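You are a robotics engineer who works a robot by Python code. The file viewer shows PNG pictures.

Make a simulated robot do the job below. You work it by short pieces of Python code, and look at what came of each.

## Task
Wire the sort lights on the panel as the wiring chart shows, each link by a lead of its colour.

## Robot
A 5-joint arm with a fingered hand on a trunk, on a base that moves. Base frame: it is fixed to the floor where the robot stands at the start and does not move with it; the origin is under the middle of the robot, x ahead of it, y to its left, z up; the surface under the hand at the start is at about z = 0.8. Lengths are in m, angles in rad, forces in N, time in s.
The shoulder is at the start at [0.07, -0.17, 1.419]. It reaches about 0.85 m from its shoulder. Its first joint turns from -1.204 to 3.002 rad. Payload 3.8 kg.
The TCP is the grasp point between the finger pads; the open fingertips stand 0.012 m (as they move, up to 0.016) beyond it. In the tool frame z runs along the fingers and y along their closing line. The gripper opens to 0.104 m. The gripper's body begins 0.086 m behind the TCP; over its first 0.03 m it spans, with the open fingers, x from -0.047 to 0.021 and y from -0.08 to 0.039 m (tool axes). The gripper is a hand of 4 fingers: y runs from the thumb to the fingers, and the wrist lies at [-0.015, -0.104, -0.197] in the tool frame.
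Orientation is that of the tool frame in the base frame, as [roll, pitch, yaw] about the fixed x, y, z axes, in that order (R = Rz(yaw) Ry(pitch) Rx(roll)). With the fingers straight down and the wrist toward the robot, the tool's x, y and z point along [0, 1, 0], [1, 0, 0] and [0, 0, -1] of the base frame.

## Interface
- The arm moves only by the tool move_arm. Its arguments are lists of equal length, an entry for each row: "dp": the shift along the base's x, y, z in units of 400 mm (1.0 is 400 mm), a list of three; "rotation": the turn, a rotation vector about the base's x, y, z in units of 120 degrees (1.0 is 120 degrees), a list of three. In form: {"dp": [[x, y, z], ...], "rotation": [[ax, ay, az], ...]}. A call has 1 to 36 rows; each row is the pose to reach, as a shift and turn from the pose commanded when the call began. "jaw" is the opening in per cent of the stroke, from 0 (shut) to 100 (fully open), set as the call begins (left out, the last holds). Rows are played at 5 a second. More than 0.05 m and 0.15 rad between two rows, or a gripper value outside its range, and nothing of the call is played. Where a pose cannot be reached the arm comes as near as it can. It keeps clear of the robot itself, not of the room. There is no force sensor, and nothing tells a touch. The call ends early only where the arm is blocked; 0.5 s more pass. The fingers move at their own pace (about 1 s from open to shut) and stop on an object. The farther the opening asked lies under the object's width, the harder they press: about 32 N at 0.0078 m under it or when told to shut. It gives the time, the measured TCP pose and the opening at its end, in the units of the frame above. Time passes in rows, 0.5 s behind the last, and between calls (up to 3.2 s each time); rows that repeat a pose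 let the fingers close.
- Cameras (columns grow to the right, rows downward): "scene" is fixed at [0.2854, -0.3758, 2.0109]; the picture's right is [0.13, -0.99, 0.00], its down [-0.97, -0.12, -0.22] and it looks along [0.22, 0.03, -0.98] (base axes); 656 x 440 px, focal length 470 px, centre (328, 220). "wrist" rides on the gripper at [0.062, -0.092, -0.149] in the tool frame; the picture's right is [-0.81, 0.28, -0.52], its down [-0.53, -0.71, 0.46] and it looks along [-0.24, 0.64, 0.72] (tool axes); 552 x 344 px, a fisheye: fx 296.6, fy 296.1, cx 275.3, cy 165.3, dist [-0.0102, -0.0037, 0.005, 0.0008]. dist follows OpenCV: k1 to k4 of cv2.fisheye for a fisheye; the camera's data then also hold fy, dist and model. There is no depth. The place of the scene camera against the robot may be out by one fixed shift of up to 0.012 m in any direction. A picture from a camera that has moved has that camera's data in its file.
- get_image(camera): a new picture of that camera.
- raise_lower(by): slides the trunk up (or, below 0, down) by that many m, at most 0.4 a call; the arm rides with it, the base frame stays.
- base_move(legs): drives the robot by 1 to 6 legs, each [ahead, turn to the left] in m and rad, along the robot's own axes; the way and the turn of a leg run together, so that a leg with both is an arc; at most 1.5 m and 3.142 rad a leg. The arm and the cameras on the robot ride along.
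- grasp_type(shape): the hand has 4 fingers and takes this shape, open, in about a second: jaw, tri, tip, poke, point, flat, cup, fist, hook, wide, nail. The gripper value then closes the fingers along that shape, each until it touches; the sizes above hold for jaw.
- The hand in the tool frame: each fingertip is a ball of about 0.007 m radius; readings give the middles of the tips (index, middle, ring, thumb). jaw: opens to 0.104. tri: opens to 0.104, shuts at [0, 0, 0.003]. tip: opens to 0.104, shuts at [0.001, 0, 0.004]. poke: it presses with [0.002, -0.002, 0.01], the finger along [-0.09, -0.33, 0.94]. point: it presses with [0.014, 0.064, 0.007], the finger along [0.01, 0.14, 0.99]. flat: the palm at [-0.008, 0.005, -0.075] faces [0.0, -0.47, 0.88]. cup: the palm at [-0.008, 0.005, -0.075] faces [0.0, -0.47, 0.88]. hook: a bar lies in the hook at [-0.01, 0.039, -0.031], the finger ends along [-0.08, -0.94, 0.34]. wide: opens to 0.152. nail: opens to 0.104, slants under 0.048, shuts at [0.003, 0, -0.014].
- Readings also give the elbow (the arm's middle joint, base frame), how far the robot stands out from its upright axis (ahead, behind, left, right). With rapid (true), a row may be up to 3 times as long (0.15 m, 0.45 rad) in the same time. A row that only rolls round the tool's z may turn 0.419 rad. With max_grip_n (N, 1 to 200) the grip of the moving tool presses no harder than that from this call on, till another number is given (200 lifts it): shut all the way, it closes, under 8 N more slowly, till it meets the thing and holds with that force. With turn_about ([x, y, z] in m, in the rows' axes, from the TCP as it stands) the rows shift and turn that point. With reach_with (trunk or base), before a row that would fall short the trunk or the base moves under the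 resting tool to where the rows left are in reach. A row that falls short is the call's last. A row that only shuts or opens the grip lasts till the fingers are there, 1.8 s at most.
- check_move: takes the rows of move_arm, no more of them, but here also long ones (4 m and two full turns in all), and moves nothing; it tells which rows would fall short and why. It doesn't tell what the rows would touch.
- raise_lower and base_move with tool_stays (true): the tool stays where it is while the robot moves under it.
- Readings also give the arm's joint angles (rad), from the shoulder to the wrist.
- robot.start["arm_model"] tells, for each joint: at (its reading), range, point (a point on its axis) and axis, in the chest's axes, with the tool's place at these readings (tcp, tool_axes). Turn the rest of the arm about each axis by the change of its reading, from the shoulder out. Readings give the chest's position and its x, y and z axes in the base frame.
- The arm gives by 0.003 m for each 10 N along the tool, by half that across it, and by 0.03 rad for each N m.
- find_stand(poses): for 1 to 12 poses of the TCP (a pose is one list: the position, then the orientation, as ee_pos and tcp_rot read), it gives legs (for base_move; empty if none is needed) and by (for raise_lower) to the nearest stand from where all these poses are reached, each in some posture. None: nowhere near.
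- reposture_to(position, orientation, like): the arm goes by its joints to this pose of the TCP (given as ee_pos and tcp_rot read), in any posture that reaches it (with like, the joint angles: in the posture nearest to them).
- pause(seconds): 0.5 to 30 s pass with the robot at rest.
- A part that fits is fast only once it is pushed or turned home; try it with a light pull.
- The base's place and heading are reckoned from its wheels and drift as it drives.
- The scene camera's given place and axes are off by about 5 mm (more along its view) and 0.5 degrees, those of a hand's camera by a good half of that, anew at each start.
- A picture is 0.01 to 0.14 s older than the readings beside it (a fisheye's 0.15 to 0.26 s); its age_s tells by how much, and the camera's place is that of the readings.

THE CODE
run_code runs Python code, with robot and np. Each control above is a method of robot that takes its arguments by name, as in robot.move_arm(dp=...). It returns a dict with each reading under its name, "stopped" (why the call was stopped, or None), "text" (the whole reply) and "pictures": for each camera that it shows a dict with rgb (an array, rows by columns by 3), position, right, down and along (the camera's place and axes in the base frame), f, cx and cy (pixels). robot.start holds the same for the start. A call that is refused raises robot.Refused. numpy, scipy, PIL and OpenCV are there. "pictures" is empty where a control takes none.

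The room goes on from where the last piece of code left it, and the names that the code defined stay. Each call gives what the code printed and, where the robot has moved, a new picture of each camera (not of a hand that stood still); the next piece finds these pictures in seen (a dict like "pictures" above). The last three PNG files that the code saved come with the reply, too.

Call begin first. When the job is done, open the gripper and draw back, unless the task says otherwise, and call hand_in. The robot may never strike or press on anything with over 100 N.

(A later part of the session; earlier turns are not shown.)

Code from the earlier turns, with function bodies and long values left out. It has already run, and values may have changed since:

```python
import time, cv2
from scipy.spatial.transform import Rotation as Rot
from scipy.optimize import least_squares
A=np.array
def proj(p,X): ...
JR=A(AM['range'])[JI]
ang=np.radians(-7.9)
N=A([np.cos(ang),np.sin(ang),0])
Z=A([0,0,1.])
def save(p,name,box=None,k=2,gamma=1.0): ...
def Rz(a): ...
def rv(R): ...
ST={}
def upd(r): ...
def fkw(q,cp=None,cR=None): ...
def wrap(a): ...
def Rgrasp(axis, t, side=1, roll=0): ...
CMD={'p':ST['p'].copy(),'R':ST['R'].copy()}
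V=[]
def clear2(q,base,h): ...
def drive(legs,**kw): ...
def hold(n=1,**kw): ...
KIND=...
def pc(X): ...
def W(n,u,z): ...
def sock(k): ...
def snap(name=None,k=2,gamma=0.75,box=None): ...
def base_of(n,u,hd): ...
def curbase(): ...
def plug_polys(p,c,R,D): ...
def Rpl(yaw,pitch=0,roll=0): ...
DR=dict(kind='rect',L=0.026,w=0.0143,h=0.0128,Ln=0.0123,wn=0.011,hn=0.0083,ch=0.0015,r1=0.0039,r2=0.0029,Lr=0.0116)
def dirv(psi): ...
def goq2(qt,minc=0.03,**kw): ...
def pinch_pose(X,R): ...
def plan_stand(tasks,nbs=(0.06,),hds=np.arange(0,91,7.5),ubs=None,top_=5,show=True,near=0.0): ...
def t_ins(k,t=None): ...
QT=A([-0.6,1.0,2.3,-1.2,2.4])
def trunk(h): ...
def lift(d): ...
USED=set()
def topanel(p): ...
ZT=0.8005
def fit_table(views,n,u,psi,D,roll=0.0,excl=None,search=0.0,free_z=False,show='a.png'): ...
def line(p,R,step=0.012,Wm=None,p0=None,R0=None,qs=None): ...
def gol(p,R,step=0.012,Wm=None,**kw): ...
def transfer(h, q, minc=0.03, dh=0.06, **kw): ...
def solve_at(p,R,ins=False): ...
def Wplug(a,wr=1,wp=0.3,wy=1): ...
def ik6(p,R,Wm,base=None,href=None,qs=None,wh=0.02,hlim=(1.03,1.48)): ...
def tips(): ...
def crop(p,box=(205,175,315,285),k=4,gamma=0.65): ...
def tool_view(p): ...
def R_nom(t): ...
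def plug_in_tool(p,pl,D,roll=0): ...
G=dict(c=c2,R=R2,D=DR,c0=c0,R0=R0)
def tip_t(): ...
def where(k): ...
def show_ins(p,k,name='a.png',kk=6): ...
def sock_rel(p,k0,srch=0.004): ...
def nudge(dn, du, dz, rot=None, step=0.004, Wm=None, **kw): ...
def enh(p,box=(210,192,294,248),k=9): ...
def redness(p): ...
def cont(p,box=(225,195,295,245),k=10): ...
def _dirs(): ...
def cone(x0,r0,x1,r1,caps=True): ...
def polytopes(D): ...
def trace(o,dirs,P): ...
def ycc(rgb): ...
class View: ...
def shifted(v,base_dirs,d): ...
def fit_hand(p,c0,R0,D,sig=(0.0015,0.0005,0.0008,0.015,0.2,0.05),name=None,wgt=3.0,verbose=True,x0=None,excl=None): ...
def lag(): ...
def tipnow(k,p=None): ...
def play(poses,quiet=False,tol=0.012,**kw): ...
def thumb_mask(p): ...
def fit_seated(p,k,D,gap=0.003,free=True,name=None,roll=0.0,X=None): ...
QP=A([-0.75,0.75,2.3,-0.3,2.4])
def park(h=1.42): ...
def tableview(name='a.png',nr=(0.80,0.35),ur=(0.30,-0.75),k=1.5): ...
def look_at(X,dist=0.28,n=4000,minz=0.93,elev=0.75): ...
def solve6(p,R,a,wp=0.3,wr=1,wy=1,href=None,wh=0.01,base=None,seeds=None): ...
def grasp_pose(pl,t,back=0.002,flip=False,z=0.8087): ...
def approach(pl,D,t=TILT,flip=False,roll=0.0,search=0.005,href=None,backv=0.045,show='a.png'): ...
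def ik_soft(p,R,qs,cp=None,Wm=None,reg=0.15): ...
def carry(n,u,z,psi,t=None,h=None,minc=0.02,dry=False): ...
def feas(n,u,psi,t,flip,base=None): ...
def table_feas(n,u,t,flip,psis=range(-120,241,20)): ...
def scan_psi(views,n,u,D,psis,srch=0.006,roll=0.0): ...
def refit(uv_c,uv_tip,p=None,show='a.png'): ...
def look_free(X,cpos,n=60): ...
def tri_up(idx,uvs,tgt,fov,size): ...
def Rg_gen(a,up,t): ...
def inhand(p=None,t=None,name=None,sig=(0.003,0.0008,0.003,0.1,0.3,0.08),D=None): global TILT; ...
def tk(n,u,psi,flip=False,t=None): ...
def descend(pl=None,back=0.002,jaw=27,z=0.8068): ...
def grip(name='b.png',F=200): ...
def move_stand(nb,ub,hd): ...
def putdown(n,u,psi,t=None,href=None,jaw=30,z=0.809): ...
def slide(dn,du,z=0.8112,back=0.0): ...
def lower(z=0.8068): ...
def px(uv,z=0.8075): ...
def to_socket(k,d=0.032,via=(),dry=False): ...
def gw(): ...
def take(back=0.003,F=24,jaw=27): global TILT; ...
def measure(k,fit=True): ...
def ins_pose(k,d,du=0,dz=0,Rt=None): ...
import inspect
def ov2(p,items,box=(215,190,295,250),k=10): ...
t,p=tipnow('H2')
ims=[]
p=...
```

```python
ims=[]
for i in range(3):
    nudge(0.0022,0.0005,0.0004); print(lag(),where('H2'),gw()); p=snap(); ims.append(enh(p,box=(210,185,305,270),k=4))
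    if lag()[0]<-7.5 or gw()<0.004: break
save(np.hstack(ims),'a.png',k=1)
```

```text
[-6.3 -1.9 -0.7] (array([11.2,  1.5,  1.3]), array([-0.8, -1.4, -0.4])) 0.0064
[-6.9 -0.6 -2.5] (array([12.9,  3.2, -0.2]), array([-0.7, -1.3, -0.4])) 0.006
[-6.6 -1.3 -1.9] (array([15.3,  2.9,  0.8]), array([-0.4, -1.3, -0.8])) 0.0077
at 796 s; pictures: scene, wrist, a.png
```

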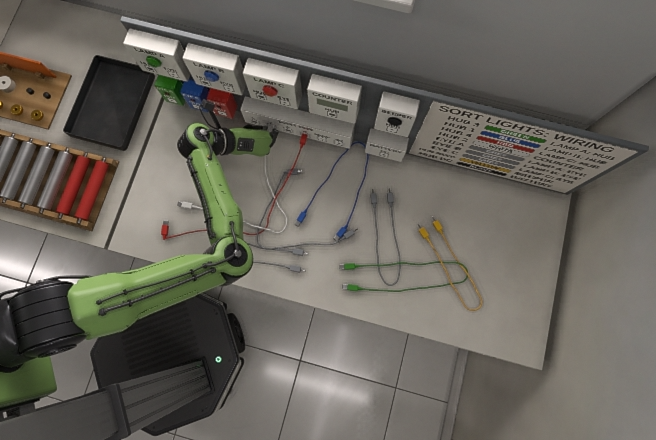

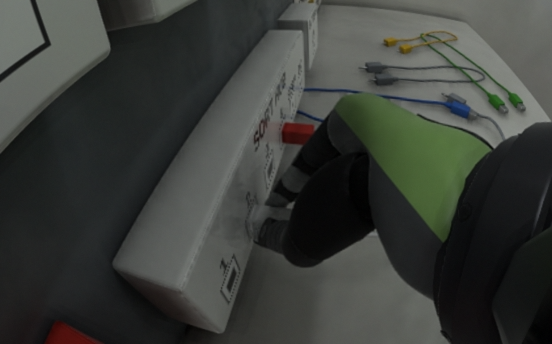

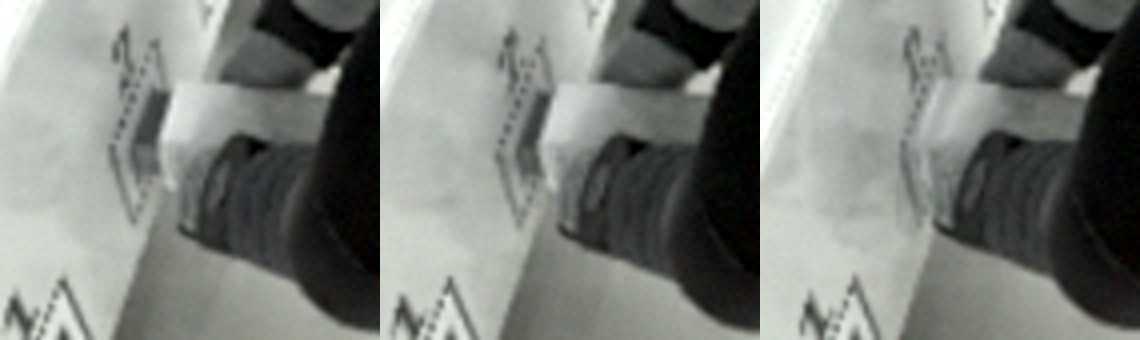

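```python
def release(k,back=0.022,up=0.012,name='a.png'):
    l=lag()*1e-3; nudge(min(0,l[0])*0.95,l[1]*0.8,l[2]*0.5); print('unloaded',lag())
    hold(3,jaw=27); gol(CMD['p']-back*N+up*Z,CMD['R'],Wm=Wplug(N,1,1,1)); hold(1); p=snap(); USED.add(k)
    x,X=fit_seated(p,k,G['D'],gap=0.001,name=name); return p,x
p,x=release('H2')
save(enh(p,box=(170,170,300,270),k=6),'b.png',k=1)
```

```text
unloaded [-2.3 -0.4 -2.3]
 seen ['H1', 'H3'] shift [0.9 1.2 0.3]
H2 gap mm -1.2 off [-0.1  0.1] pitch,yaw [0.1 0.1] cost 0.09
at 800 s; pictures: scene, wrist, a.png, b.png
```

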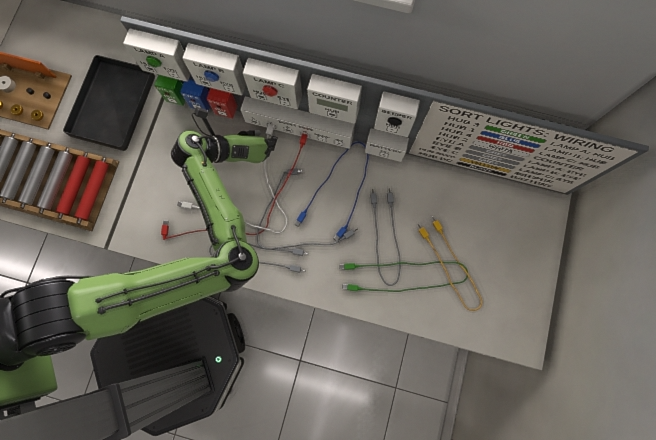

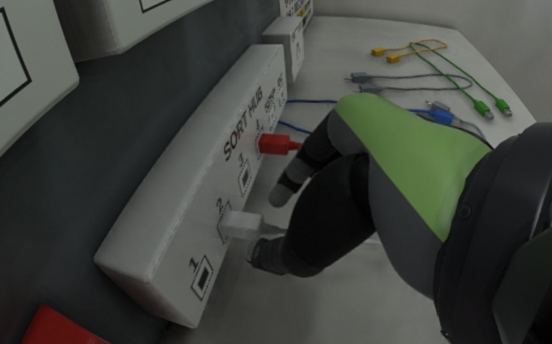

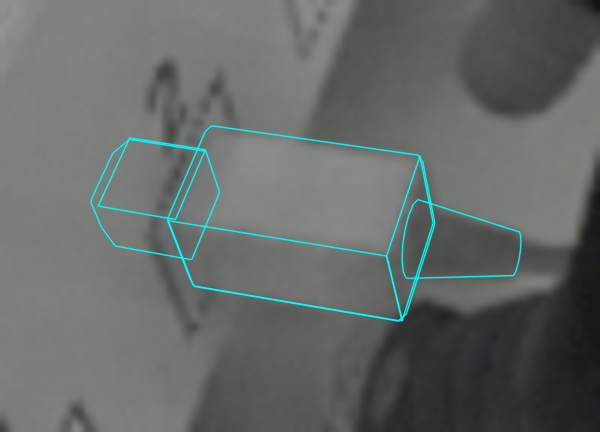

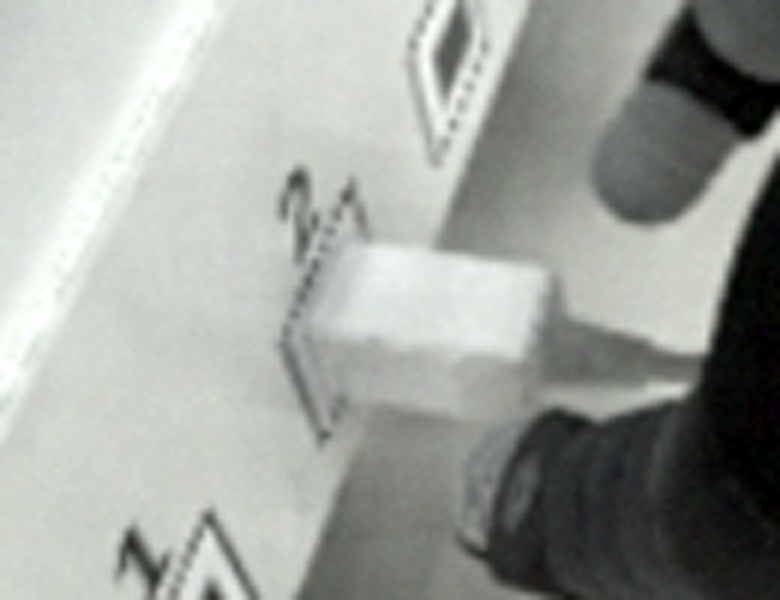

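```python
gol(CMD['p']-0.03*N+0.05*Z,CMD['R'],step=0.015)
park(); sc=tableview()
```

```text
STOP? None err [ 0.0269 -0.0212 -0.0226] [-0.1197  0.0417 -0.0893] ["out of reach, approached as far as the arm can: row 24 (row 24: the arm can't take that pose from this posture; short by 0.008 m and 0.035 rad)"]
at 812 s; pictures: scene, wrist, a.png
```

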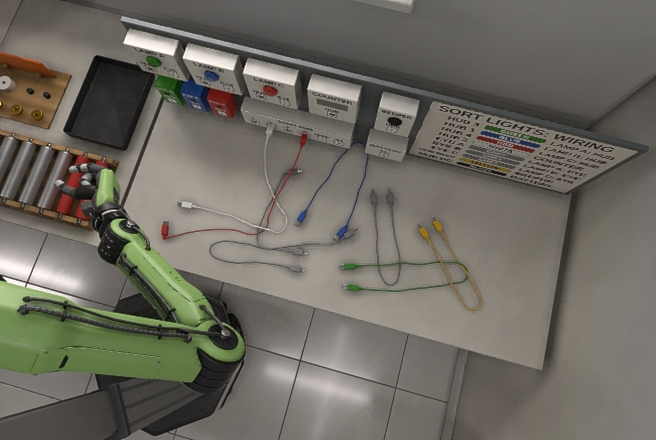

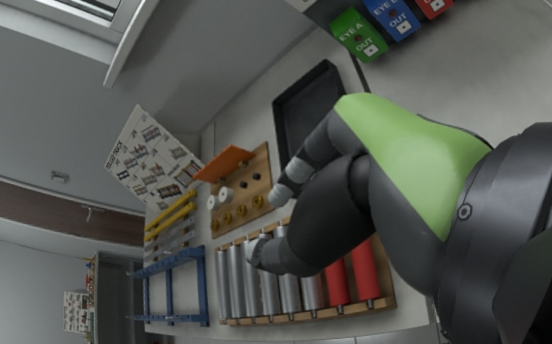

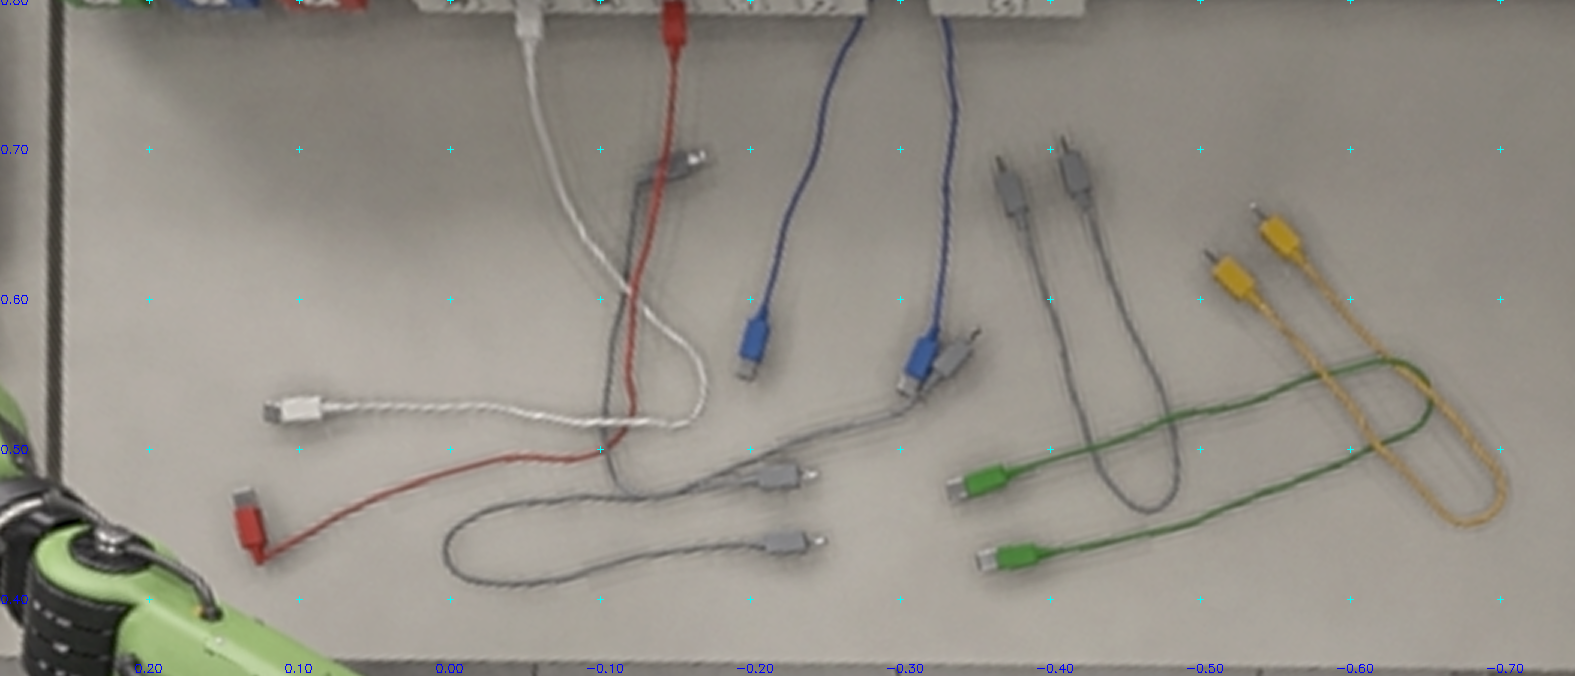

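```python
print(KIND)
import time; t0=time.time()
T=np.radians(42)
L=plan_stand([tk(0.572,-0.203,165,t=T),t_ins('H1',T)],nbs=(0.06,),hds=(20,35,50,65,80),ubs=np.arange(-0.3,0.6,0.05)); print(time.time()-t0)
L1=plan_stand([tk(0.572,-0.203,165,t=T)],nbs=(0.06,-0.05),hds=(20,35,50,65,80),ubs=np.arange(-0.5,0.6,0.05),top_=12)
```

```text
{'LAh': 'rect', 'LAe': 'jack', 'LBh': 'rect', 'LBe': 'jack', 'LCh': 'rect', 'LCe': 'jack', 'CNT': 'rect', 'BEEP': 'jack', 'EA': 'eye', 'EB': 'eye', 'EC': 'eye', 'H1': 'rect', 'H2': 'rect', 'H3': 'rect', 'H4': 'rect', 'HB': 'jack', 'HDC': 'dc', 'BAT': 'dc'}
0 stands
0.15779590606689453
40 stands
cost 0.65 nb -0.050 ub -0.400 hd 80.0 | h 1.145 q [-0.8, 1.47, 0.84, 1.23, 2.02] s [3.5, 1.2, -2.4] r [0.1, 0.7, 0.7]
cost 0.67 nb -0.050 ub -0.350 hd 80.0 | h 1.165 q [-0.84, 1.4, 0.77, 1.31, 1.94] s [3.6, 0.7, -2.5] r [0.1, 0.8, 0.6]
cost 0.69 nb 0.060 ub -0.500 hd 80.0 | h 1.181 q [-0.78, 1.5, 1.38, 0.69, 2.06] s [2.2, 3.3, -3.9] r [-0.0, 0.7, 0.7]
cost 0.70 nb -0.050 ub -0.450 hd 80.0 | h 1.114 q [-0.75, 1.55, 0.9, 1.17, 2.12] s [3.5, 1.7, -2.3] r [0.1, 0.7, 0.7]
cost 0.70 nb -0.050 ub -0.300 hd 80.0 | h 1.173 q [-0.87, 1.34, 0.67, 1.41, 1.87] s [3.7, 0.1, -2.5] r [0.2, 0.8, 0.6]
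cost 0.71 nb 0.060 ub -0.450 hd 80.0 | h 1.218 q [-0.84, 1.4, 1.33, 0.75, 1.94] s [2.2, 2.5, -4.0] r [0.0, 0.7, 0.7]
cost 0.72 nb 0.060 ub -0.400 hd 65.0 | h 1.142 q [-0.79, 1.67, 1.54, 0.71, 2.04] s [2.4, 3.4, -3.6] r [0.2, 0.7, 0.6]
cost 0.73 nb 0.060 ub -0.400 hd 80.0 | h 1.245 q [-0.89, 1.32, 1.26, 0.82, 1.85] s [-2.2, -1.9, 4.0] r [-0.0, -0.7, -0.7]
cost 0.74 nb 0.060 ub -0.350 hd 65.0 | h 1.181 q [-0.87, 1.58, 1.48, 0.78, 1.92] s [2.4, 2.6, -3.9] r [0.2, 0.8, 0.6]
cost 0.74 nb -0.050 ub -0.250 hd 80.0 | h 1.170 q [-0.9, 1.29, 0.56, 1.54, 1.82] s [3.8, -0.4, -2.3] r [0.2, 0.8, 0.6]
cost 0.75 nb 0.060 ub -0.250 hd 50.0 | h 1.132 q [-0.85, 1.77, 1.54, 0.89, 1.91] s [-2.8, -2.5, 3.3] r [-0.3, -0.8, -0.5]
cost 0.75 nb -0.050 ub -0.250 hd 65.0 | h 1.120 q [-0.86, 1.58, 0.9, 1.35, 1.93] s [3.7, 0.6, -2.4] r [0.3, 0.8, 0.6]
at 812 s; pictures: none, as the robot has not moved
```

```python
def ins_feas(k,t,base):
    p,R,_=t_ins(k,t); s_=solve6(p,R,N,base=base,wp=1,seeds=[A([-0.1,0.92,1.2,-1.0,2.45])],href=1.3 if sock(k)[2]<0.9 else 1.43,wh=0.004)
    return s_
def table(pl,k,t,nb=0.06,hds=(20,35,50,65,80),ubs=np.arange(-0.2,0.5,0.07),flip=False):
    for hd in hds:
        for ub in ubs:
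            b=base_of(nb,ub,np.radians(hd)); s1=None
            if pl is not None:
                p,R,a=grasp_pose(pl,t,flip=flip); s1=solve6(p,R,a,base=b,wp=1,seeds=[A([-0.4,1.06,1.7,-1.0,2.4]),A([-0.8,1.3,1.2,0.9,1.9])],href=1.25,wh=0.004)
            s2=ins_feas(k,t,b) if k else None
            f=lambda s:'-' if s is None else f"h {s[1]:.2f} q {np.round(s[2],2).tolist()} e {np.round(s[3]).astype(int).tolist()}"
            print(hd,round(ub,2),f(s1),'|',f(s2))
t0=time.time(); table((0.572,-0.203,165),'H1',T,hds=(35,50,65,80),ubs=np.arange(-0.2,0.4,0.1)); print(time.time()-t0)
```

```text
35 -0.2 h 1.03 q [-0.66, 2.06, 1.69, 0.87, 2.06] e [1, 5, -4] | h 1.14 q [0.75, 0.16, 1.44, -1.84, 2.16] e [37, 19, 18]
35 -0.1 h 1.09 q [-0.87, 1.92, 1.41, 1.17, 1.83] e [0, 0, 0] | -
35 0.0 h 1.12 q [-1.02, 1.83, 1.13, 1.41, 1.66] e [0, 0, 0] | -
35 0.1 h 1.08 q [-1.1, 1.76, 0.77, 1.76, 1.56] e [0, 0, 0] | -
35 0.2 h 1.04 q [-1.1, 1.66, 0.37, 1.96, 1.47] e [1, 10, -7] | h 1.17 q [0.03, 0.93, 1.82, -1.74, 2.46] e [0, 0, 0]
35 0.3 h 1.03 q [-1.1, 1.56, 0.08, 1.86, 1.29] e [8, 30, -14] | h 1.28 q [-0.2, 0.96, 1.48, -1.27, 2.64] e [0, 0, 0]
35 0.4 h 1.08 q [-1.1, 1.45, 0.08, 1.48, 1.07] e [21, 49, -16] | h 1.33 q [-0.22, 0.96, 1.11, -0.89, 2.66] e [0, 0, 0]
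50 -0.2 h 1.16 q [-0.93, 1.7, 1.44, 0.97, 1.8] e [0, 0, 0] | h 1.15 q [0.58, 0.46, 1.61, -1.96, 2.35] e [27, 14, 13]
50 -0.1 h 1.19 q [-1.06, 1.59, 1.21, 1.19, 1.64] e [0, 0, 0] | h 1.16 q [0.34, 0.65, 1.79, -1.96, 2.42] e [17, 7, 10]
50 0.0 h 1.17 q [-1.1, 1.48, 0.91, 1.5, 1.53] e [-3, -1, -2] | h 1.17 q [0.11, 0.84, 1.86, -1.96, 2.56] e [6, 2, 4]
50 0.1 h 1.09 q [-1.1, 1.42, 0.46, 1.96, 1.49] e [-4, -1, -3] | h 1.25 q [-0.18, 0.92, 1.71, -1.72, 2.78] e [0, 0, 0]
50 0.2 h 1.09 q [-1.1, 1.31, 0.12, 1.96, 1.35] e [2, 17, -11] | h 1.33 q [-0.37, 0.93, 1.44, -1.33, 2.94] e [0, 0, 0]
50 0.3 h 1.15 q [-1.1, 1.19, 0.08, 1.57, 1.11] e [14, 38, -15] | h 1.39 q [-0.41, 0.91, 1.09, -0.96, 2.95] e [0, 1, 0]
50 0.4 h 1.17 q [-1.1, 1.12, 0.08, 1.18, 0.89] e [31, 56, -12] | h 1.39 q [-0.4, 0.92, 0.72, -0.6, 2.95] e [0, 1, 0]
65 -0.2 h 1.24 q [-1.03, 1.37, 1.21, 1.06, 1.65] e [0, 0, 0] | h 1.20 q [0.3, 0.73, 1.59, -1.96, 2.64] e [13, 7, 6]
65 -0.1 h 1.24 q [-1.1, 1.27, 0.97, 1.32, 1.53] e [-1, 0, -1] | h 1.22 q [0.03, 0.85, 1.66, -1.96, 2.79] e [3, 1, 2]
65 0.0 h 1.19 q [-1.1, 1.17, 0.6, 1.7, 1.46] e [-4, 0, -3] | h 1.32 q [-0.22, 0.84, 1.47, -1.67, 2.95] e [-1, 1, 0]
65 0.1 h 1.14 q [-1.1, 1.1, 0.18, 1.96, 1.38] e [-1, 8, -8] | h 1.43 q [-0.27, 0.77, 1.08, -1.24, 2.95] e [-1, 6, 0]
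65 0.2 h 1.19 q [-1.1, 0.97, 0.08, 1.63, 1.15] e [10, 30, -12] | h 1.47 q [-0.25, 0.74, 0.65, -0.82, 2.95] e [1, 7, 0]
65 0.3 h 1.23 q [-1.1, 0.89, 0.08, 1.23, 0.94] e [26, 48, -11] | h 1.46 q [-0.19, 0.77, 0.21, -0.42, 2.95] e [2, 5, -1]
65 0.4 - | h 1.40 q [-0.33, 0.84, 0.08, -0.24, 2.95] e [-5, 4, 2]
80 -0.2 h 1.28 q [-1.04, 1.08, 0.91, 1.24, 1.57] e [0, 0, 0] | h 1.28 q [0.04, 0.83, 1.32, -1.88, 2.95] e [0, 0, 0]
80 -0.1 h 1.25 q [-1.1, 1.0, 0.65, 1.52, 1.48] e [0, 0, 0] | h 1.42 q [-0.05, 0.72, 0.91, -1.44, 2.95] e [-3, 7, 1]
80 0.0 h 1.17 q [-1.1, 0.94, 0.2, 1.96, 1.42] e [-1, 1, -2] | h 1.48 q [-0.05, 0.69, 0.53, -1.08, 2.95] e [-4, 9, 0]
80 0.1 h 1.22 q [-1.1, 0.8, 0.08, 1.66, 1.21] e [9, 22, -8] | h 1.48 q [0.04, 0.7, 0.08, -0.78, 2.95] e [-5, 9, -5]
80 0.2 h 1.27 q [-1.1, 0.7, 0.08, 1.27, 1.01] e [23, 41, -8] | h 1.47 q [-0.21, 0.71, 0.08, -0.52, 2.95] e [-8, 9, 4]
80 0.3 - | h 1.43 q [-0.42, 0.73, 0.08, -0.41, 2.95] e [-15, 11, 8]
80 0.4 - | h 1.35 q [-0.65, 0.76, 0.08, -0.3, 2.95] e [-24, 13, 12]
4.173497438430786
at 812 s; pictures: none, as the robot has not moved
```

```python
table((0.572,-0.203,165),'H1',T,hds=(38,42,46),ubs=(0.06,0.09,0.12))
print(np.round(pc(ST['cp'])[0],3),np.degrees(curbase()[2]-ang)); print(QT,QP)
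```

```text
38 0.06 h 1.12 q [-1.1, 1.72, 0.89, 1.61, 1.56] e [0, 0, 0] | -
38 0.09 h 1.09 q [-1.1, 1.69, 0.76, 1.74, 1.55] e [-1, -1, -1] | h 1.11 q [0.25, 0.82, 1.94, -1.96, 2.32] e [6, 1, 5]
38 0.12 h 1.06 q [-1.1, 1.68, 0.61, 1.9, 1.54] e [-2, -1, -1] | h 1.11 q [0.2, 0.88, 1.94, -1.96, 2.36] e [3, 0, 3]
42 0.06 h 1.13 q [-1.1, 1.61, 0.82, 1.66, 1.54] e [-2, -1, -1] | h 1.13 q [0.19, 0.83, 1.93, -1.96, 2.4] e [6, 1, 5]
42 0.09 h 1.10 q [-1.1, 1.59, 0.69, 1.8, 1.53] e [-3, -1, -2] | h 1.13 q [0.13, 0.89, 1.92, -1.96, 2.45] e [3, 0, 2]
42 0.12 h 1.07 q [-1.1, 1.59, 0.53, 1.96, 1.53] e [-3, -1, -2] | h 1.14 q [0.06, 0.94, 1.89, -1.93, 2.51] e [0, 0, 0]
46 0.06 h 1.13 q [-1.1, 1.52, 0.75, 1.7, 1.52] e [-3, -1, -2] | h 1.15 q [0.08, 0.89, 1.89, -1.96, 2.53] e [3, 1, 2]
46 0.09 h 1.10 q [-1.1, 1.5, 0.61, 1.85, 1.51] e [-4, -1, -3] | h 1.16 q [0.0, 0.93, 1.86, -1.93, 2.59] e [0, 0, 0]
46 0.12 h 1.08 q [-1.1, 1.49, 0.47, 1.96, 1.5] e [-4, 1, -4] | h 1.22 q [-0.12, 0.93, 1.77, -1.76, 2.69] e [0, 0, 0]
[0.065 0.203 1.42 ] 35.02666744309199
[-0.6  1.   2.3 -1.2  2.4] [-0.75  0.75  2.3  -0.3   2.4 ]
at 812 s; pictures: none, as the robot has not moved
```

```python
def walk(nb,ub,hd,tgt=None,h=None,dry=False,dturn=0.12,dstep=0.08,minc=0.035,t=None,back=None):
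    cb=A(curbase()); tb=A(base_of(nb,ub,np.radians(hd))); d=tb[:2]-cb[:2]; dist=np.linalg.norm(d); opts=[]
    if dist<0.01: opts=[[[0,wrap(tb[2]-cb[2])]]]
    else:
        for sg in (1,-1):
            a=np.arctan2(sg*d[1],sg*d[0]); opts.append([[0,wrap(a-cb[2])],[sg*dist,0],[0,wrap(tb[2]-a)]])
    opts.sort(key=lambda l:sum(abs(x[1]) for x in l)); legs=opts[0]; steps=[]
    for s_,a in legs:
        K=int(np.ceil(max(abs(s_)/dstep,abs(a)/dturn)-1e-6))
        if abs(s_)+abs(a)>0.006: steps+=[[s_/K,a/K]]*K
    p0,R0=ST['p'].copy(),ST['R'].copy(); h0=ST['cp'][2]; h=h0 if h is None else h
    if tgt is None: p1,R1=p0,R0
    else: R1=Rgrasp(dirv(np.radians(tgt[3])),G['t'] if t is None else t); p1,_=pinch_pose(W(*tgt[:3]),R1)
    w=rv(R1@R0.T); wt=A([abs(s_)+0.03*abs(a) for s_,a in steps]); fr=np.cumsum(wt)/wt.sum(); b=cb.copy(); q=ST['q'].copy(); plan=[]; ok=True; hp=h0
    for (s_,a),f in zip(steps,fr):
        b0=b.copy(); b=b+A([s_*np.cos(b[2]),s_*np.sin(b[2]),a]); hk=h0+(h-h0)*f; cp=A([b[0],b[1],hk]); cR=Rz(b[2]); pk=p0+(p1-p0)*f; Rk=Rot.from_rotvec(w*f).as_matrix()@R0; qs=q.copy()
        def fn(q):
            a_,B,_=fkw(q,cp,cR); return np.r_[(a_-pk)*25,rv(B@Rk.T),0.15*(q-qs)]
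        lo,hi=JR[:,0]+.1,JR[:,1]-.1; lo[2]=0.3; lo[1]=0.25; lo[4]=0.3
        q=least_squares(fn,np.clip(qs,lo+1e-3,hi-1e-3),bounds=(lo,hi)).x; qm=(q+qs)/2; a_,B,_=fkw(q,cp,cR)
        m=min(min(clear2(qm,b0,min(hp,hk))),min(clear2(qm,b,min(hp,hk))),min(clear2(q,b,min(hp,hk)))); e=np.linalg.norm(a_-pk); plan.append((s_,a,hk,qm,q)); hp=hk
        if dry: print(np.round([s_,a,hk],2),np.round(q,2),np.round(pc(a_)[0],2),'e',round(e,3),'deg',round(np.degrees(np.linalg.norm(rv(B@Rk.T)))),'clear',round(m,3))
        if m<minc or e>0.06: ok=False
    if dry or not ok: print('walk',np.round(legs,2).tolist(),'ok' if ok else 'NOT OK'); return ok
    for i,(s_,a,hk,qm,q) in enumerate(plan):
        if np.abs(qm-ST['q']).max()>0.01 and not goq2(qm,0.0): return False
        r=drive([[float(s_),float(a)]])
        if r['stopped']: return False
        if abs(hk-ST['cp'][2])>0.02 or (i==len(plan)-1 and abs(hk-ST['cp'][2])>0.002): trunk(hk)
    ok=goq2(plan[-1][4],0.0); print('walked',np.round(pc(ST['cp'])[0],3),round(np.degrees(curbase()[2]-ang),1),'tool',np.round(pc(ST['p'])[0],3),'gw',gw()); return ok
for nb in (0.02,-0.04): 
    print(nb); table((0.572,-0.203,165),None,T,nb=nb,hds=(60,70,80),ubs=(-0.3,-0.2,-0.1))
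table(None,'H1',T,hds=(30,37,45),ubs=(0.15,0.2,0.25,0.3))
```

```text
0.02
60 -0.3 h 1.15 q [-0.85, 1.66, 1.35, 0.97, 1.94] e [0, 0, 0] | -
60 -0.2 h 1.19 q [-0.97, 1.53, 1.16, 1.15, 1.76] e [0, 0, 0] | -
60 -0.1 h 1.19 q [-1.05, 1.43, 0.92, 1.4, 1.64] e [0, 0, 0] | -
70 -0.3 h 1.21 q [-0.92, 1.44, 1.17, 1.03, 1.83] e [0, 0, 0] | -
70 -0.2 h 1.23 q [-1.0, 1.32, 0.98, 1.24, 1.68] e [0, 0, 0] | -
70 -0.1 h 1.21 q [-1.07, 1.24, 0.72, 1.51, 1.58] e [0, 0, 0] | -
80 -0.3 h 1.25 q [-0.94, 1.23, 0.97, 1.14, 1.75] e [0, 0, 0] | -
80 -0.2 h 1.25 q [-1.0, 1.13, 0.75, 1.38, 1.63] e [0, 0, 0] | -
80 -0.1 h 1.21 q [-1.05, 1.06, 0.46, 1.69, 1.55] e [0, 0, 0] | -
-0.04
60 -0.3 h 1.07 q [-0.76, 1.75, 1.12, 1.2, 2.07] e [0, 0, 0] | -
60 -0.2 h 1.12 q [-0.89, 1.62, 0.93, 1.38, 1.88] e [0, 0, 0] | -
60 -0.1 h 1.11 q [-0.96, 1.53, 0.66, 1.65, 1.77] e [0, 0, 0] | -
70 -0.3 h 1.15 q [-0.86, 1.52, 0.95, 1.25, 1.93] e [0, 0, 0] | -
70 -0.2 h 1.16 q [-0.94, 1.41, 0.73, 1.47, 1.8] e [0, 0, 0] | -
70 -0.1 h 1.12 q [-0.98, 1.35, 0.4, 1.81, 1.72] e [0, 0, 0] | -
80 -0.3 h 1.19 q [-0.88, 1.32, 0.72, 1.37, 1.85] e [0, 0, 0] | -
80 -0.2 h 1.17 q [-0.94, 1.23, 0.47, 1.64, 1.75] e [0, 0, 0] | -
80 -0.1 h 1.11 q [-0.99, 1.19, 0.1, 1.96, 1.68] e [2, 3, -1] | -
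30 0.15 - | -
30 0.2 - | -
30 0.25 - | h 1.16 q [0.07, 0.92, 1.77, -1.65, 2.38] e [0, 0, 0]
30 0.3 - | h 1.23 q [-0.06, 0.93, 1.59, -1.4, 2.48] e [0, 0, 0]
37 0.15 - | h 1.10 q [0.18, 0.92, 1.92, -1.96, 2.36] e [1, 0, 0]
37 0.2 - | h 1.20 q [-0.06, 0.94, 1.76, -1.66, 2.55] e [0, 0, 0]
37 0.25 - | h 1.26 q [-0.18, 0.95, 1.6, -1.43, 2.65] e [0, 0, 0]
37 0.3 - | h 1.30 q [-0.24, 0.96, 1.44, -1.23, 2.7] e [0, 0, 0]
45 0.15 - | h 1.24 q [-0.18, 0.93, 1.71, -1.65, 2.73] e [0, 0, 0]
45 0.2 - | h 1.29 q [-0.28, 0.94, 1.56, -1.44, 2.82] e [0, 0, 0]
45 0.25 - | h 1.33 q [-0.35, 0.95, 1.41, -1.25, 2.87] e [0, 0, 0]
45 0.3 - | h 1.35 q [-0.39, 0.96, 1.26, -1.08, 2.9] e [0, 0, 0]
at 812 s; pictures: none, as the robot has not moved
```

```python
ok=move_stand(0.01,-0.17,75)
sc=tableview('b.png')
if ok: pl=approach((0.572,-0.203,165),DR,t=T,backv=0.015); print(pl)
```

```text
loc ['LAh', 'LAe', 'LBh', 'LBe', 'LCh', 'EA', 'EB', 'EC', 'H1'] shift mm [ 0.6  4.9 -0.3] yaw deg 0.04 rms 0.09 sig [0.5 0.5 0.4 1.9]
loc ['LAh', 'LAe', 'LBh', 'LBe', 'LCh', 'EA', 'EB', 'EC', 'H1'] shift mm [ 0.  -0.  -0.3] yaw deg 0.0 rms 0.09 sig [0.5 0.5 0.4 1.9]
stand [ 0.008 -0.174  1.418] 75.0
h 1.223 [-1.01  1.22  0.76  1.42  1.65] err deg [-0. -0.  0.]
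plug [ 0.5726 -0.2059  0.8074] 158.7 cost 0.17
(np.float64(0.5726068543883843), np.float64(-0.2058851622991131), np.float64(158.73792517197964))
at 834 s; pictures: scene, wrist, b.png, a.png
```

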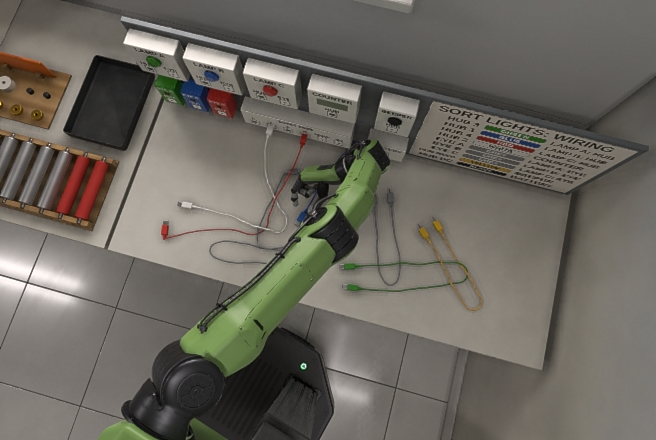

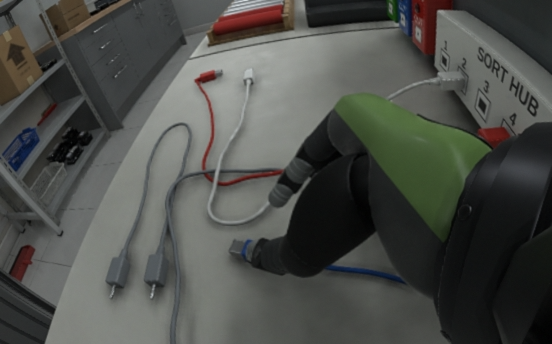

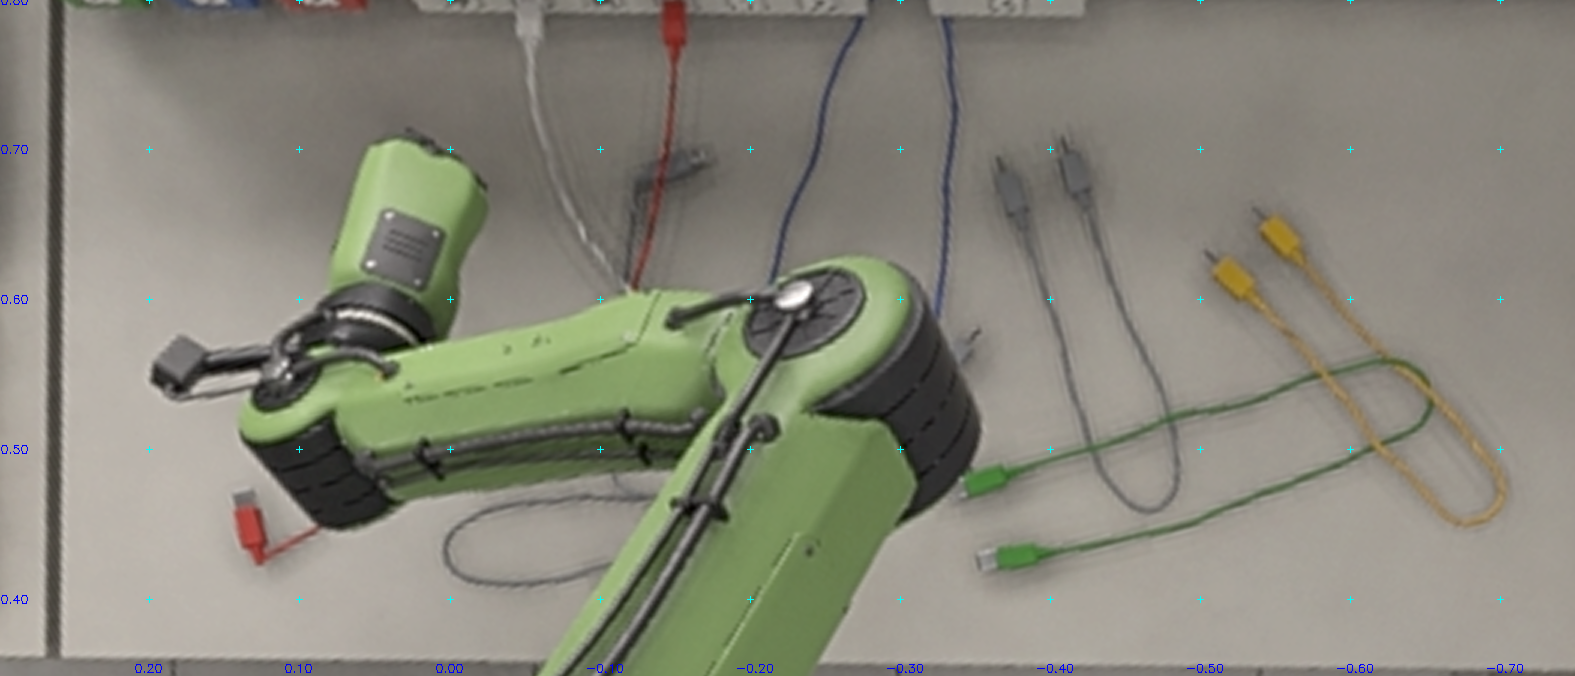

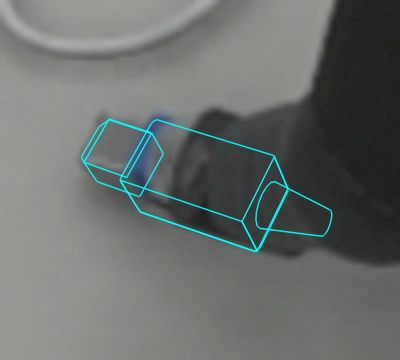

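```python
save(enh(seen['wrist'] if 'rgb' in seen['wrist'] else V[-1],box=(0,60,140,290),k=5),'b.png',k=1)
def sidelook(side=0.018,dz=-0.005,search=0.005,pl=None):
    pl=G['pl'] if pl is None else pl; a=dirv(np.radians(pl[2])); l=np.cross(Z,a)
    gol(CMD['p']+side*l+dz*Z,CMD['R'],Wm=np.eye(3)); hold(1); p=snap(); G['pl']=fit_table([p],*pl,G['D'],roll=G['roll'],search=search,show='a.png'); return G['pl']
pl=sidelook(pl=(0.572,-0.204,163))
```

```text
plug [ 0.5734 -0.204   0.8074] 162.8 cost 0.09
at 835 s; pictures: scene, wrist, b.png, a.png
```

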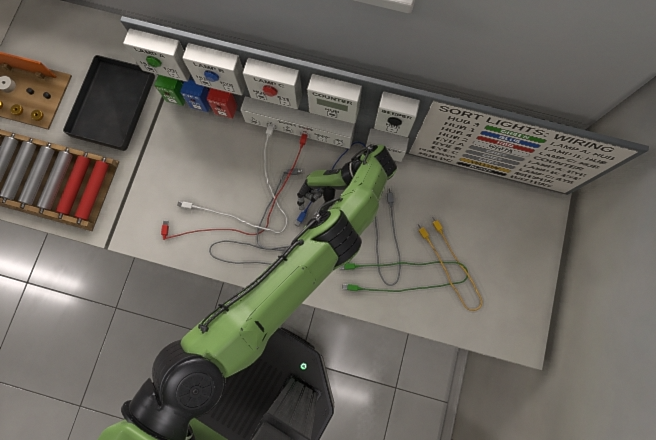

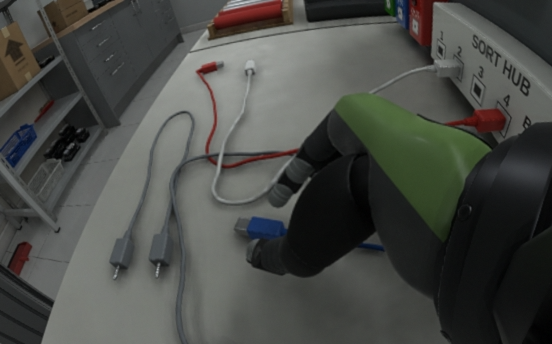

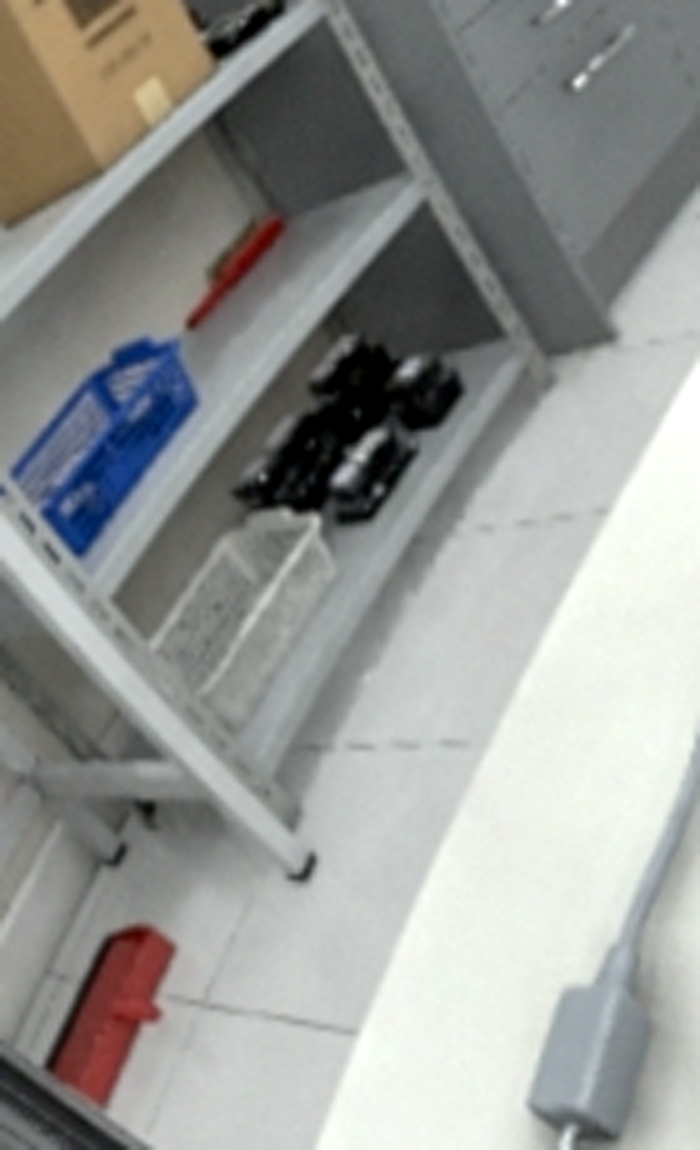

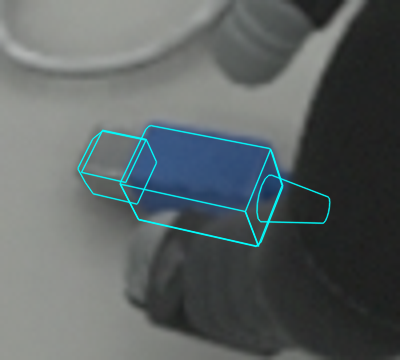

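```python
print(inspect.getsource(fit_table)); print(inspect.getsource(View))
p=V[-1]; save(enh(p,box=(220,195,300,255),k=10),'b.png',k=1)
```

```text
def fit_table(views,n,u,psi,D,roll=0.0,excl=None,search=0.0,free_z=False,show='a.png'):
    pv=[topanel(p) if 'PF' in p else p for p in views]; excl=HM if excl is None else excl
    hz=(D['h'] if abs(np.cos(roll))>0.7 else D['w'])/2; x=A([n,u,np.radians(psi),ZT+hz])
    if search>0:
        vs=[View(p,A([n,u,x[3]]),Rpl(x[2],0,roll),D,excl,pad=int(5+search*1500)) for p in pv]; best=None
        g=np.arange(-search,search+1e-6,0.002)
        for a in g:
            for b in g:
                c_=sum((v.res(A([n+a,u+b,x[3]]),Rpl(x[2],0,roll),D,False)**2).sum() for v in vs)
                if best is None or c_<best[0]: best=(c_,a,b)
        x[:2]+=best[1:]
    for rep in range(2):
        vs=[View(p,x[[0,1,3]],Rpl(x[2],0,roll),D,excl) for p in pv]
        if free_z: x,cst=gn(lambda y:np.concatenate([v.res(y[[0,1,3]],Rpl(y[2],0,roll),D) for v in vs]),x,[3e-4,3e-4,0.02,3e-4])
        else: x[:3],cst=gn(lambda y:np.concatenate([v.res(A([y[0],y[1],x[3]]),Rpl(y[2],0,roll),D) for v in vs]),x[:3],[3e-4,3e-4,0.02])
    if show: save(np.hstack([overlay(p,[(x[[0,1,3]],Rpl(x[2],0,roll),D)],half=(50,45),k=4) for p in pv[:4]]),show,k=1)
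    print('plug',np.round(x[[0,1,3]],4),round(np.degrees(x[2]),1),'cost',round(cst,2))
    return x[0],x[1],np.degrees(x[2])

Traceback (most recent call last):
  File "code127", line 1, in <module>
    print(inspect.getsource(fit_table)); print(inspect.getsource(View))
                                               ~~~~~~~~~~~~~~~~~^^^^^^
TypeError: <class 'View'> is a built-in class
at 835 s; pictures: none, as the robot has not moved
```

```python
def ovt(p,pl,D,roll=0.0,k=10,half=(40,30),dz=0):
    pv=topanel(p); hz=(D['h'] if abs(np.cos(roll))>0.7 else D['w'])/2; c=A([pl[0],pl[1],ZT+hz+dz]); R=Rpl(np.radians(pl[2]),0,roll); u=proj(pv,c)[0].astype(int); box=(u[0]-half[0],u[1]-half[1],u[0]+half[0],u[1]+half[1])
    im=enh(p,box=box,k=k).copy(); raw=im.copy()
    T_=lambda uv: np.round((((uv-[box[0],box[1]])+0.5)*k-0.5)*16).astype(np.int32)
    for l,uv in plug_polys(pv,c,R,D): cv2.polylines(im,[T_(uv)],True,(0,255,255),1,cv2.LINE_AA,4)
    return np.hstack([raw,im])
save(ovt(V[-1],G['pl'],DR,k=9),'b.png',k=1)
```

```text
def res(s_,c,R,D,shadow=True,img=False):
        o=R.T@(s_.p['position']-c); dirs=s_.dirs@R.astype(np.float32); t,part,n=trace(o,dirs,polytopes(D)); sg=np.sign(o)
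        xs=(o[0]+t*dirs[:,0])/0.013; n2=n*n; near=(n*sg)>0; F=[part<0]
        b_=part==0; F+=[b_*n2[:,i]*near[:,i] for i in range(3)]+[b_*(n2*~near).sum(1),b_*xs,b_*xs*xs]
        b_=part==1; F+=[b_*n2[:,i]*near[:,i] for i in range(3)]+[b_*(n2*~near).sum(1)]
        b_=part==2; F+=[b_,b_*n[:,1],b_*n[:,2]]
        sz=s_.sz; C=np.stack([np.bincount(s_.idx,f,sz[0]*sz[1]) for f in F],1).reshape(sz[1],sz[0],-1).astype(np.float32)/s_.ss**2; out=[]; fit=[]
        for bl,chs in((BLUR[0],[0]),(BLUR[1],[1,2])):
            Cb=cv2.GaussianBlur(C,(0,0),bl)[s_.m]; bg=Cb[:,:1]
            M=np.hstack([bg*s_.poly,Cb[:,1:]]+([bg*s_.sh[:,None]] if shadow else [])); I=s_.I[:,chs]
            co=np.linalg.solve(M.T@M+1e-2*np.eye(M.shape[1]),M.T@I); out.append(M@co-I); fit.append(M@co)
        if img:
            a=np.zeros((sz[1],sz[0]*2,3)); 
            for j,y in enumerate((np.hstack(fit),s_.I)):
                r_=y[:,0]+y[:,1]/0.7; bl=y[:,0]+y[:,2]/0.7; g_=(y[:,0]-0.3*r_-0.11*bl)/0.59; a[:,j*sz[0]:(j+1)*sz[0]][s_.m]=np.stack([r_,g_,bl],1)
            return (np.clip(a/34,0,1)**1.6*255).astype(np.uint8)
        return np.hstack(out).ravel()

at 835 s; pictures: b.png
```

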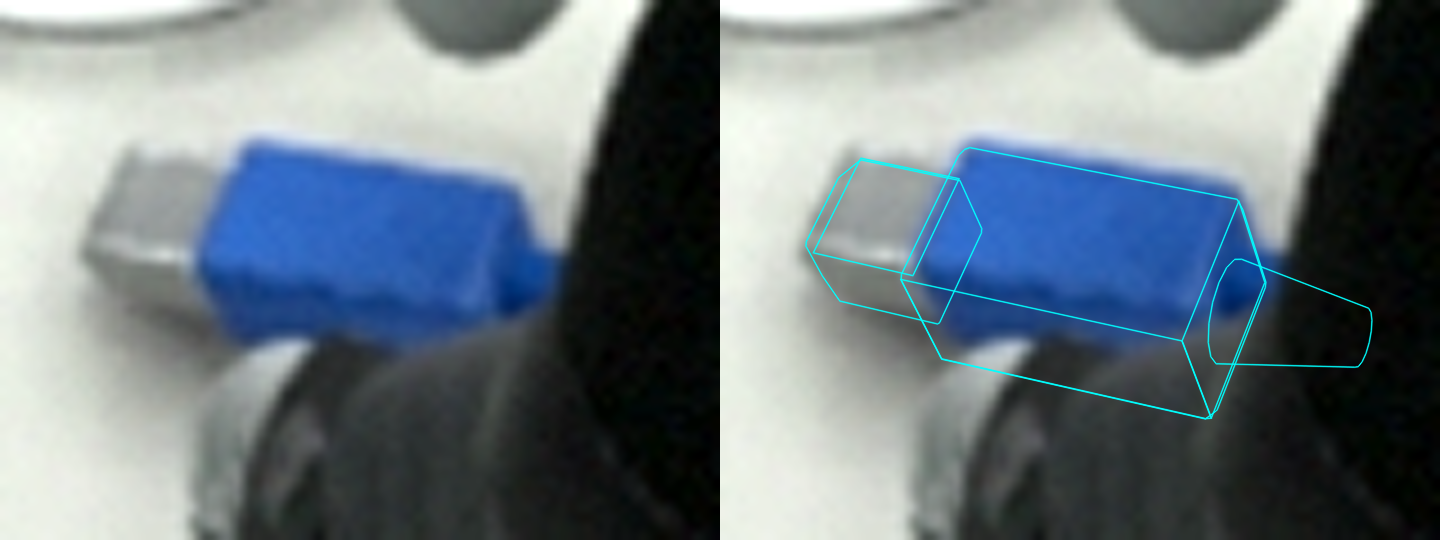

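```python
G['pl']=(0.5734,-0.2035,164.0)
ok=take(back=0.003,F=24); print(ok)
if ok:
    hold(1); p=snap(); c,R=fit_hand(p,G['c0'],G['R0'],G['D'],sig=(0.0015,0.0005,0.0008,0.015,0.2,0.03)); G.update(c=c,R=R)
    save(np.hstack([ov2(G['ref'],[(G['c0'],G['R0'],G['D'])],k=8),ov2(p,[(c,R,G['D'])],k=8)]),'a.png',k=1)
```

```text
down: off mm [-1.  -1.5  2.1] deg [-0.2  0.6  0. ] tips z [0.8077 0.8099]
grip 0.0087 0.0067 [0.0008, 0.0113, 0.0035] [0.0017, -0.0118, 0.0025]
plug [ 0.573  -0.2004  0.8074] 169.1 cost 0.23
 table: centre [ 4.4 -0.7 -2. ] [ 0.1 -0.6  5.1]
 lifted 0.0107
True
in hand: centre [ 4.4 -0.4 -1.7] roll,pitch,yaw [0.3 6.3 4.1] tip [29.6  1.4 -4.5] cost 0.22
at 843 s; pictures: scene, wrist, b.png, a.png
```

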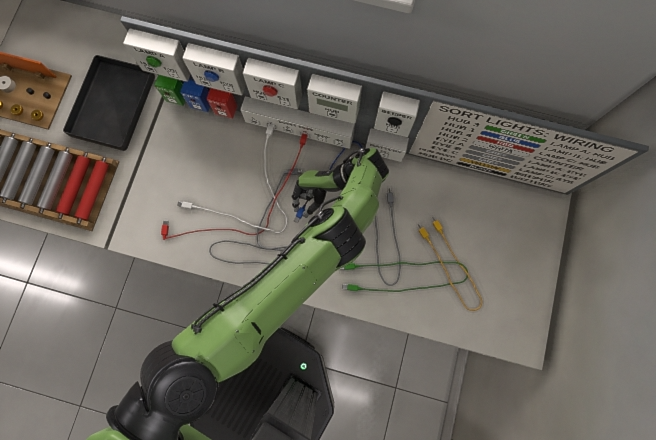

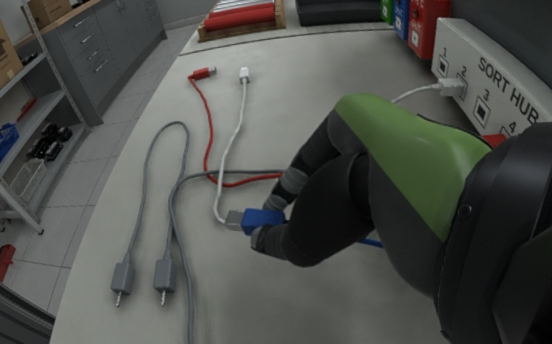

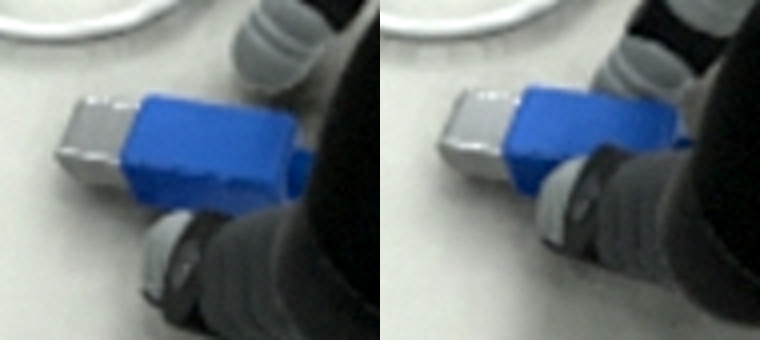

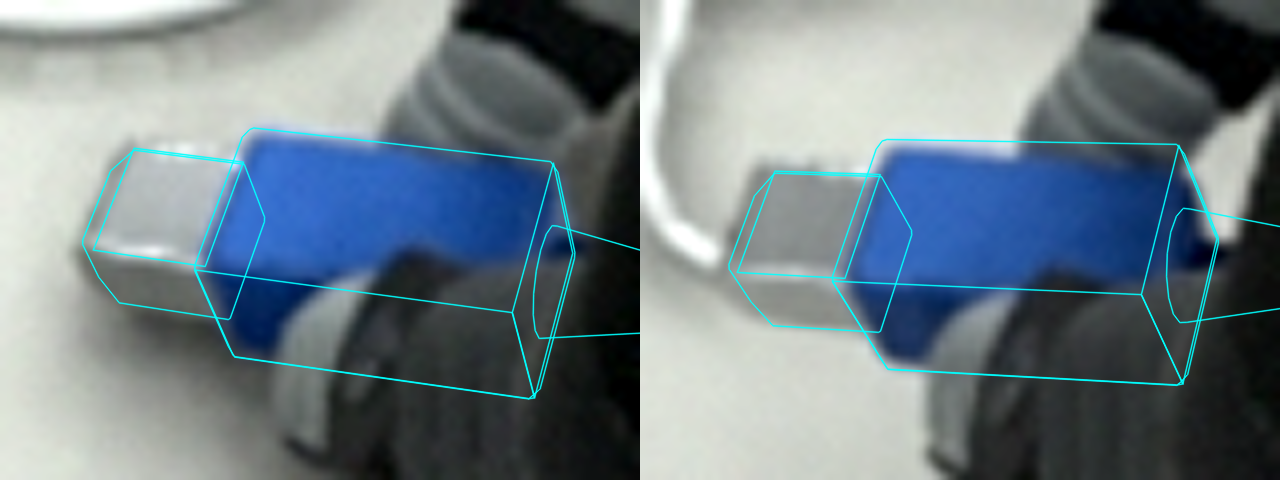

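```python
print(carry(0.57,-0.16,0.92,90,h=1.33,dry=True))
ok=lift(0.05) and carry(0.57,-0.16,0.92,90,h=1.33); print(gw())
walk(0.06,0.21,40,tgt=(0.64,0.0,0.92,5),h=1.33,dry=True)
```

```text
[-0.79  1.05  0.66  1.45  2.4 ] [ 29.4 -20.4  41.3]
True
at [ 0.573 -0.157  0.922] h 1.331 deg off [ 29.2 -20.4  41.6]
0.009
[0.   0.06 1.33] [-0.77  1.01  0.54  1.53  2.4 ] [ 0.57 -0.16  0.92] e 0.0 deg 1 clear 0.063
[0.   0.06 1.33] [-0.74  0.96  0.39  1.63  2.4 ] [ 0.57 -0.16  0.92] e 0.0 deg 2 clear 0.061
[0.08 0.   1.33] [-0.79  0.93  0.3   1.65  2.56] [ 0.59 -0.13  0.92] e 0.002 deg 19 clear 0.062
[0.08 0.   1.33] [-0.91  0.92  0.3   1.6   2.76] [ 0.6  -0.1   0.92] e 0.004 deg 37 clear 0.063
[0.08 0.   1.33] [-1.01  0.91  0.3   1.54  2.9 ] [ 0.61 -0.07  0.92] e 0.006 deg 52 clear 0.058
[0.08 0.   1.33] [-1.05  0.87  0.3   1.45  2.9 ] [ 0.62 -0.03  0.9 ] e 0.021 deg 68 clear 0.043
[0.08 0.   1.33] [-1.05  0.83  0.3   1.31  2.9 ] [0.63 0.02 0.88] e 0.053 deg 82 clear 0.018
[ 0.   -0.11  1.33] [-1.05  0.92  0.3   1.4   2.9 ] [ 0.64 -0.    0.91] e 0.017 deg 85 clear 0.032
[ 0.   -0.11  1.33] [-0.97  0.97  0.3   1.45  2.9 ] [ 0.64 -0.01  0.92] e 0.01 deg 86 clear 0.041
[ 0.   -0.11  1.33] [-0.82  0.98  0.3   1.48  2.9 ] [ 0.64 -0.01  0.92] e 0.01 deg 87 clear 0.044
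[ 0.   -0.11  1.33] [-0.65  0.96  0.3   1.5   2.9 ] [ 0.64 -0.01  0.92] e 0.011 deg 88 clear 0.051
[ 0.   -0.11  1.33] [-0.83  1.13  0.71  1.2   2.9 ] [ 0.64 -0.01  0.91] e 0.011 deg 88 clear 0.045
[ 0.   -0.11  1.33] [-0.84  1.22  0.92  1.    2.9 ] [ 0.64 -0.    0.91] e 0.011 deg 86 clear 0.047
[ 0.   -0.11  1.33] [-0.82  1.28  1.13  0.76  2.9 ] [ 0.64 -0.    0.91] e 0.011 deg 82 clear 0.053
walk [[0.0, 0.13], [0.39, 0.0], [0.0, -0.74]] NOT OK
at 853 s; pictures: scene, wrist
```

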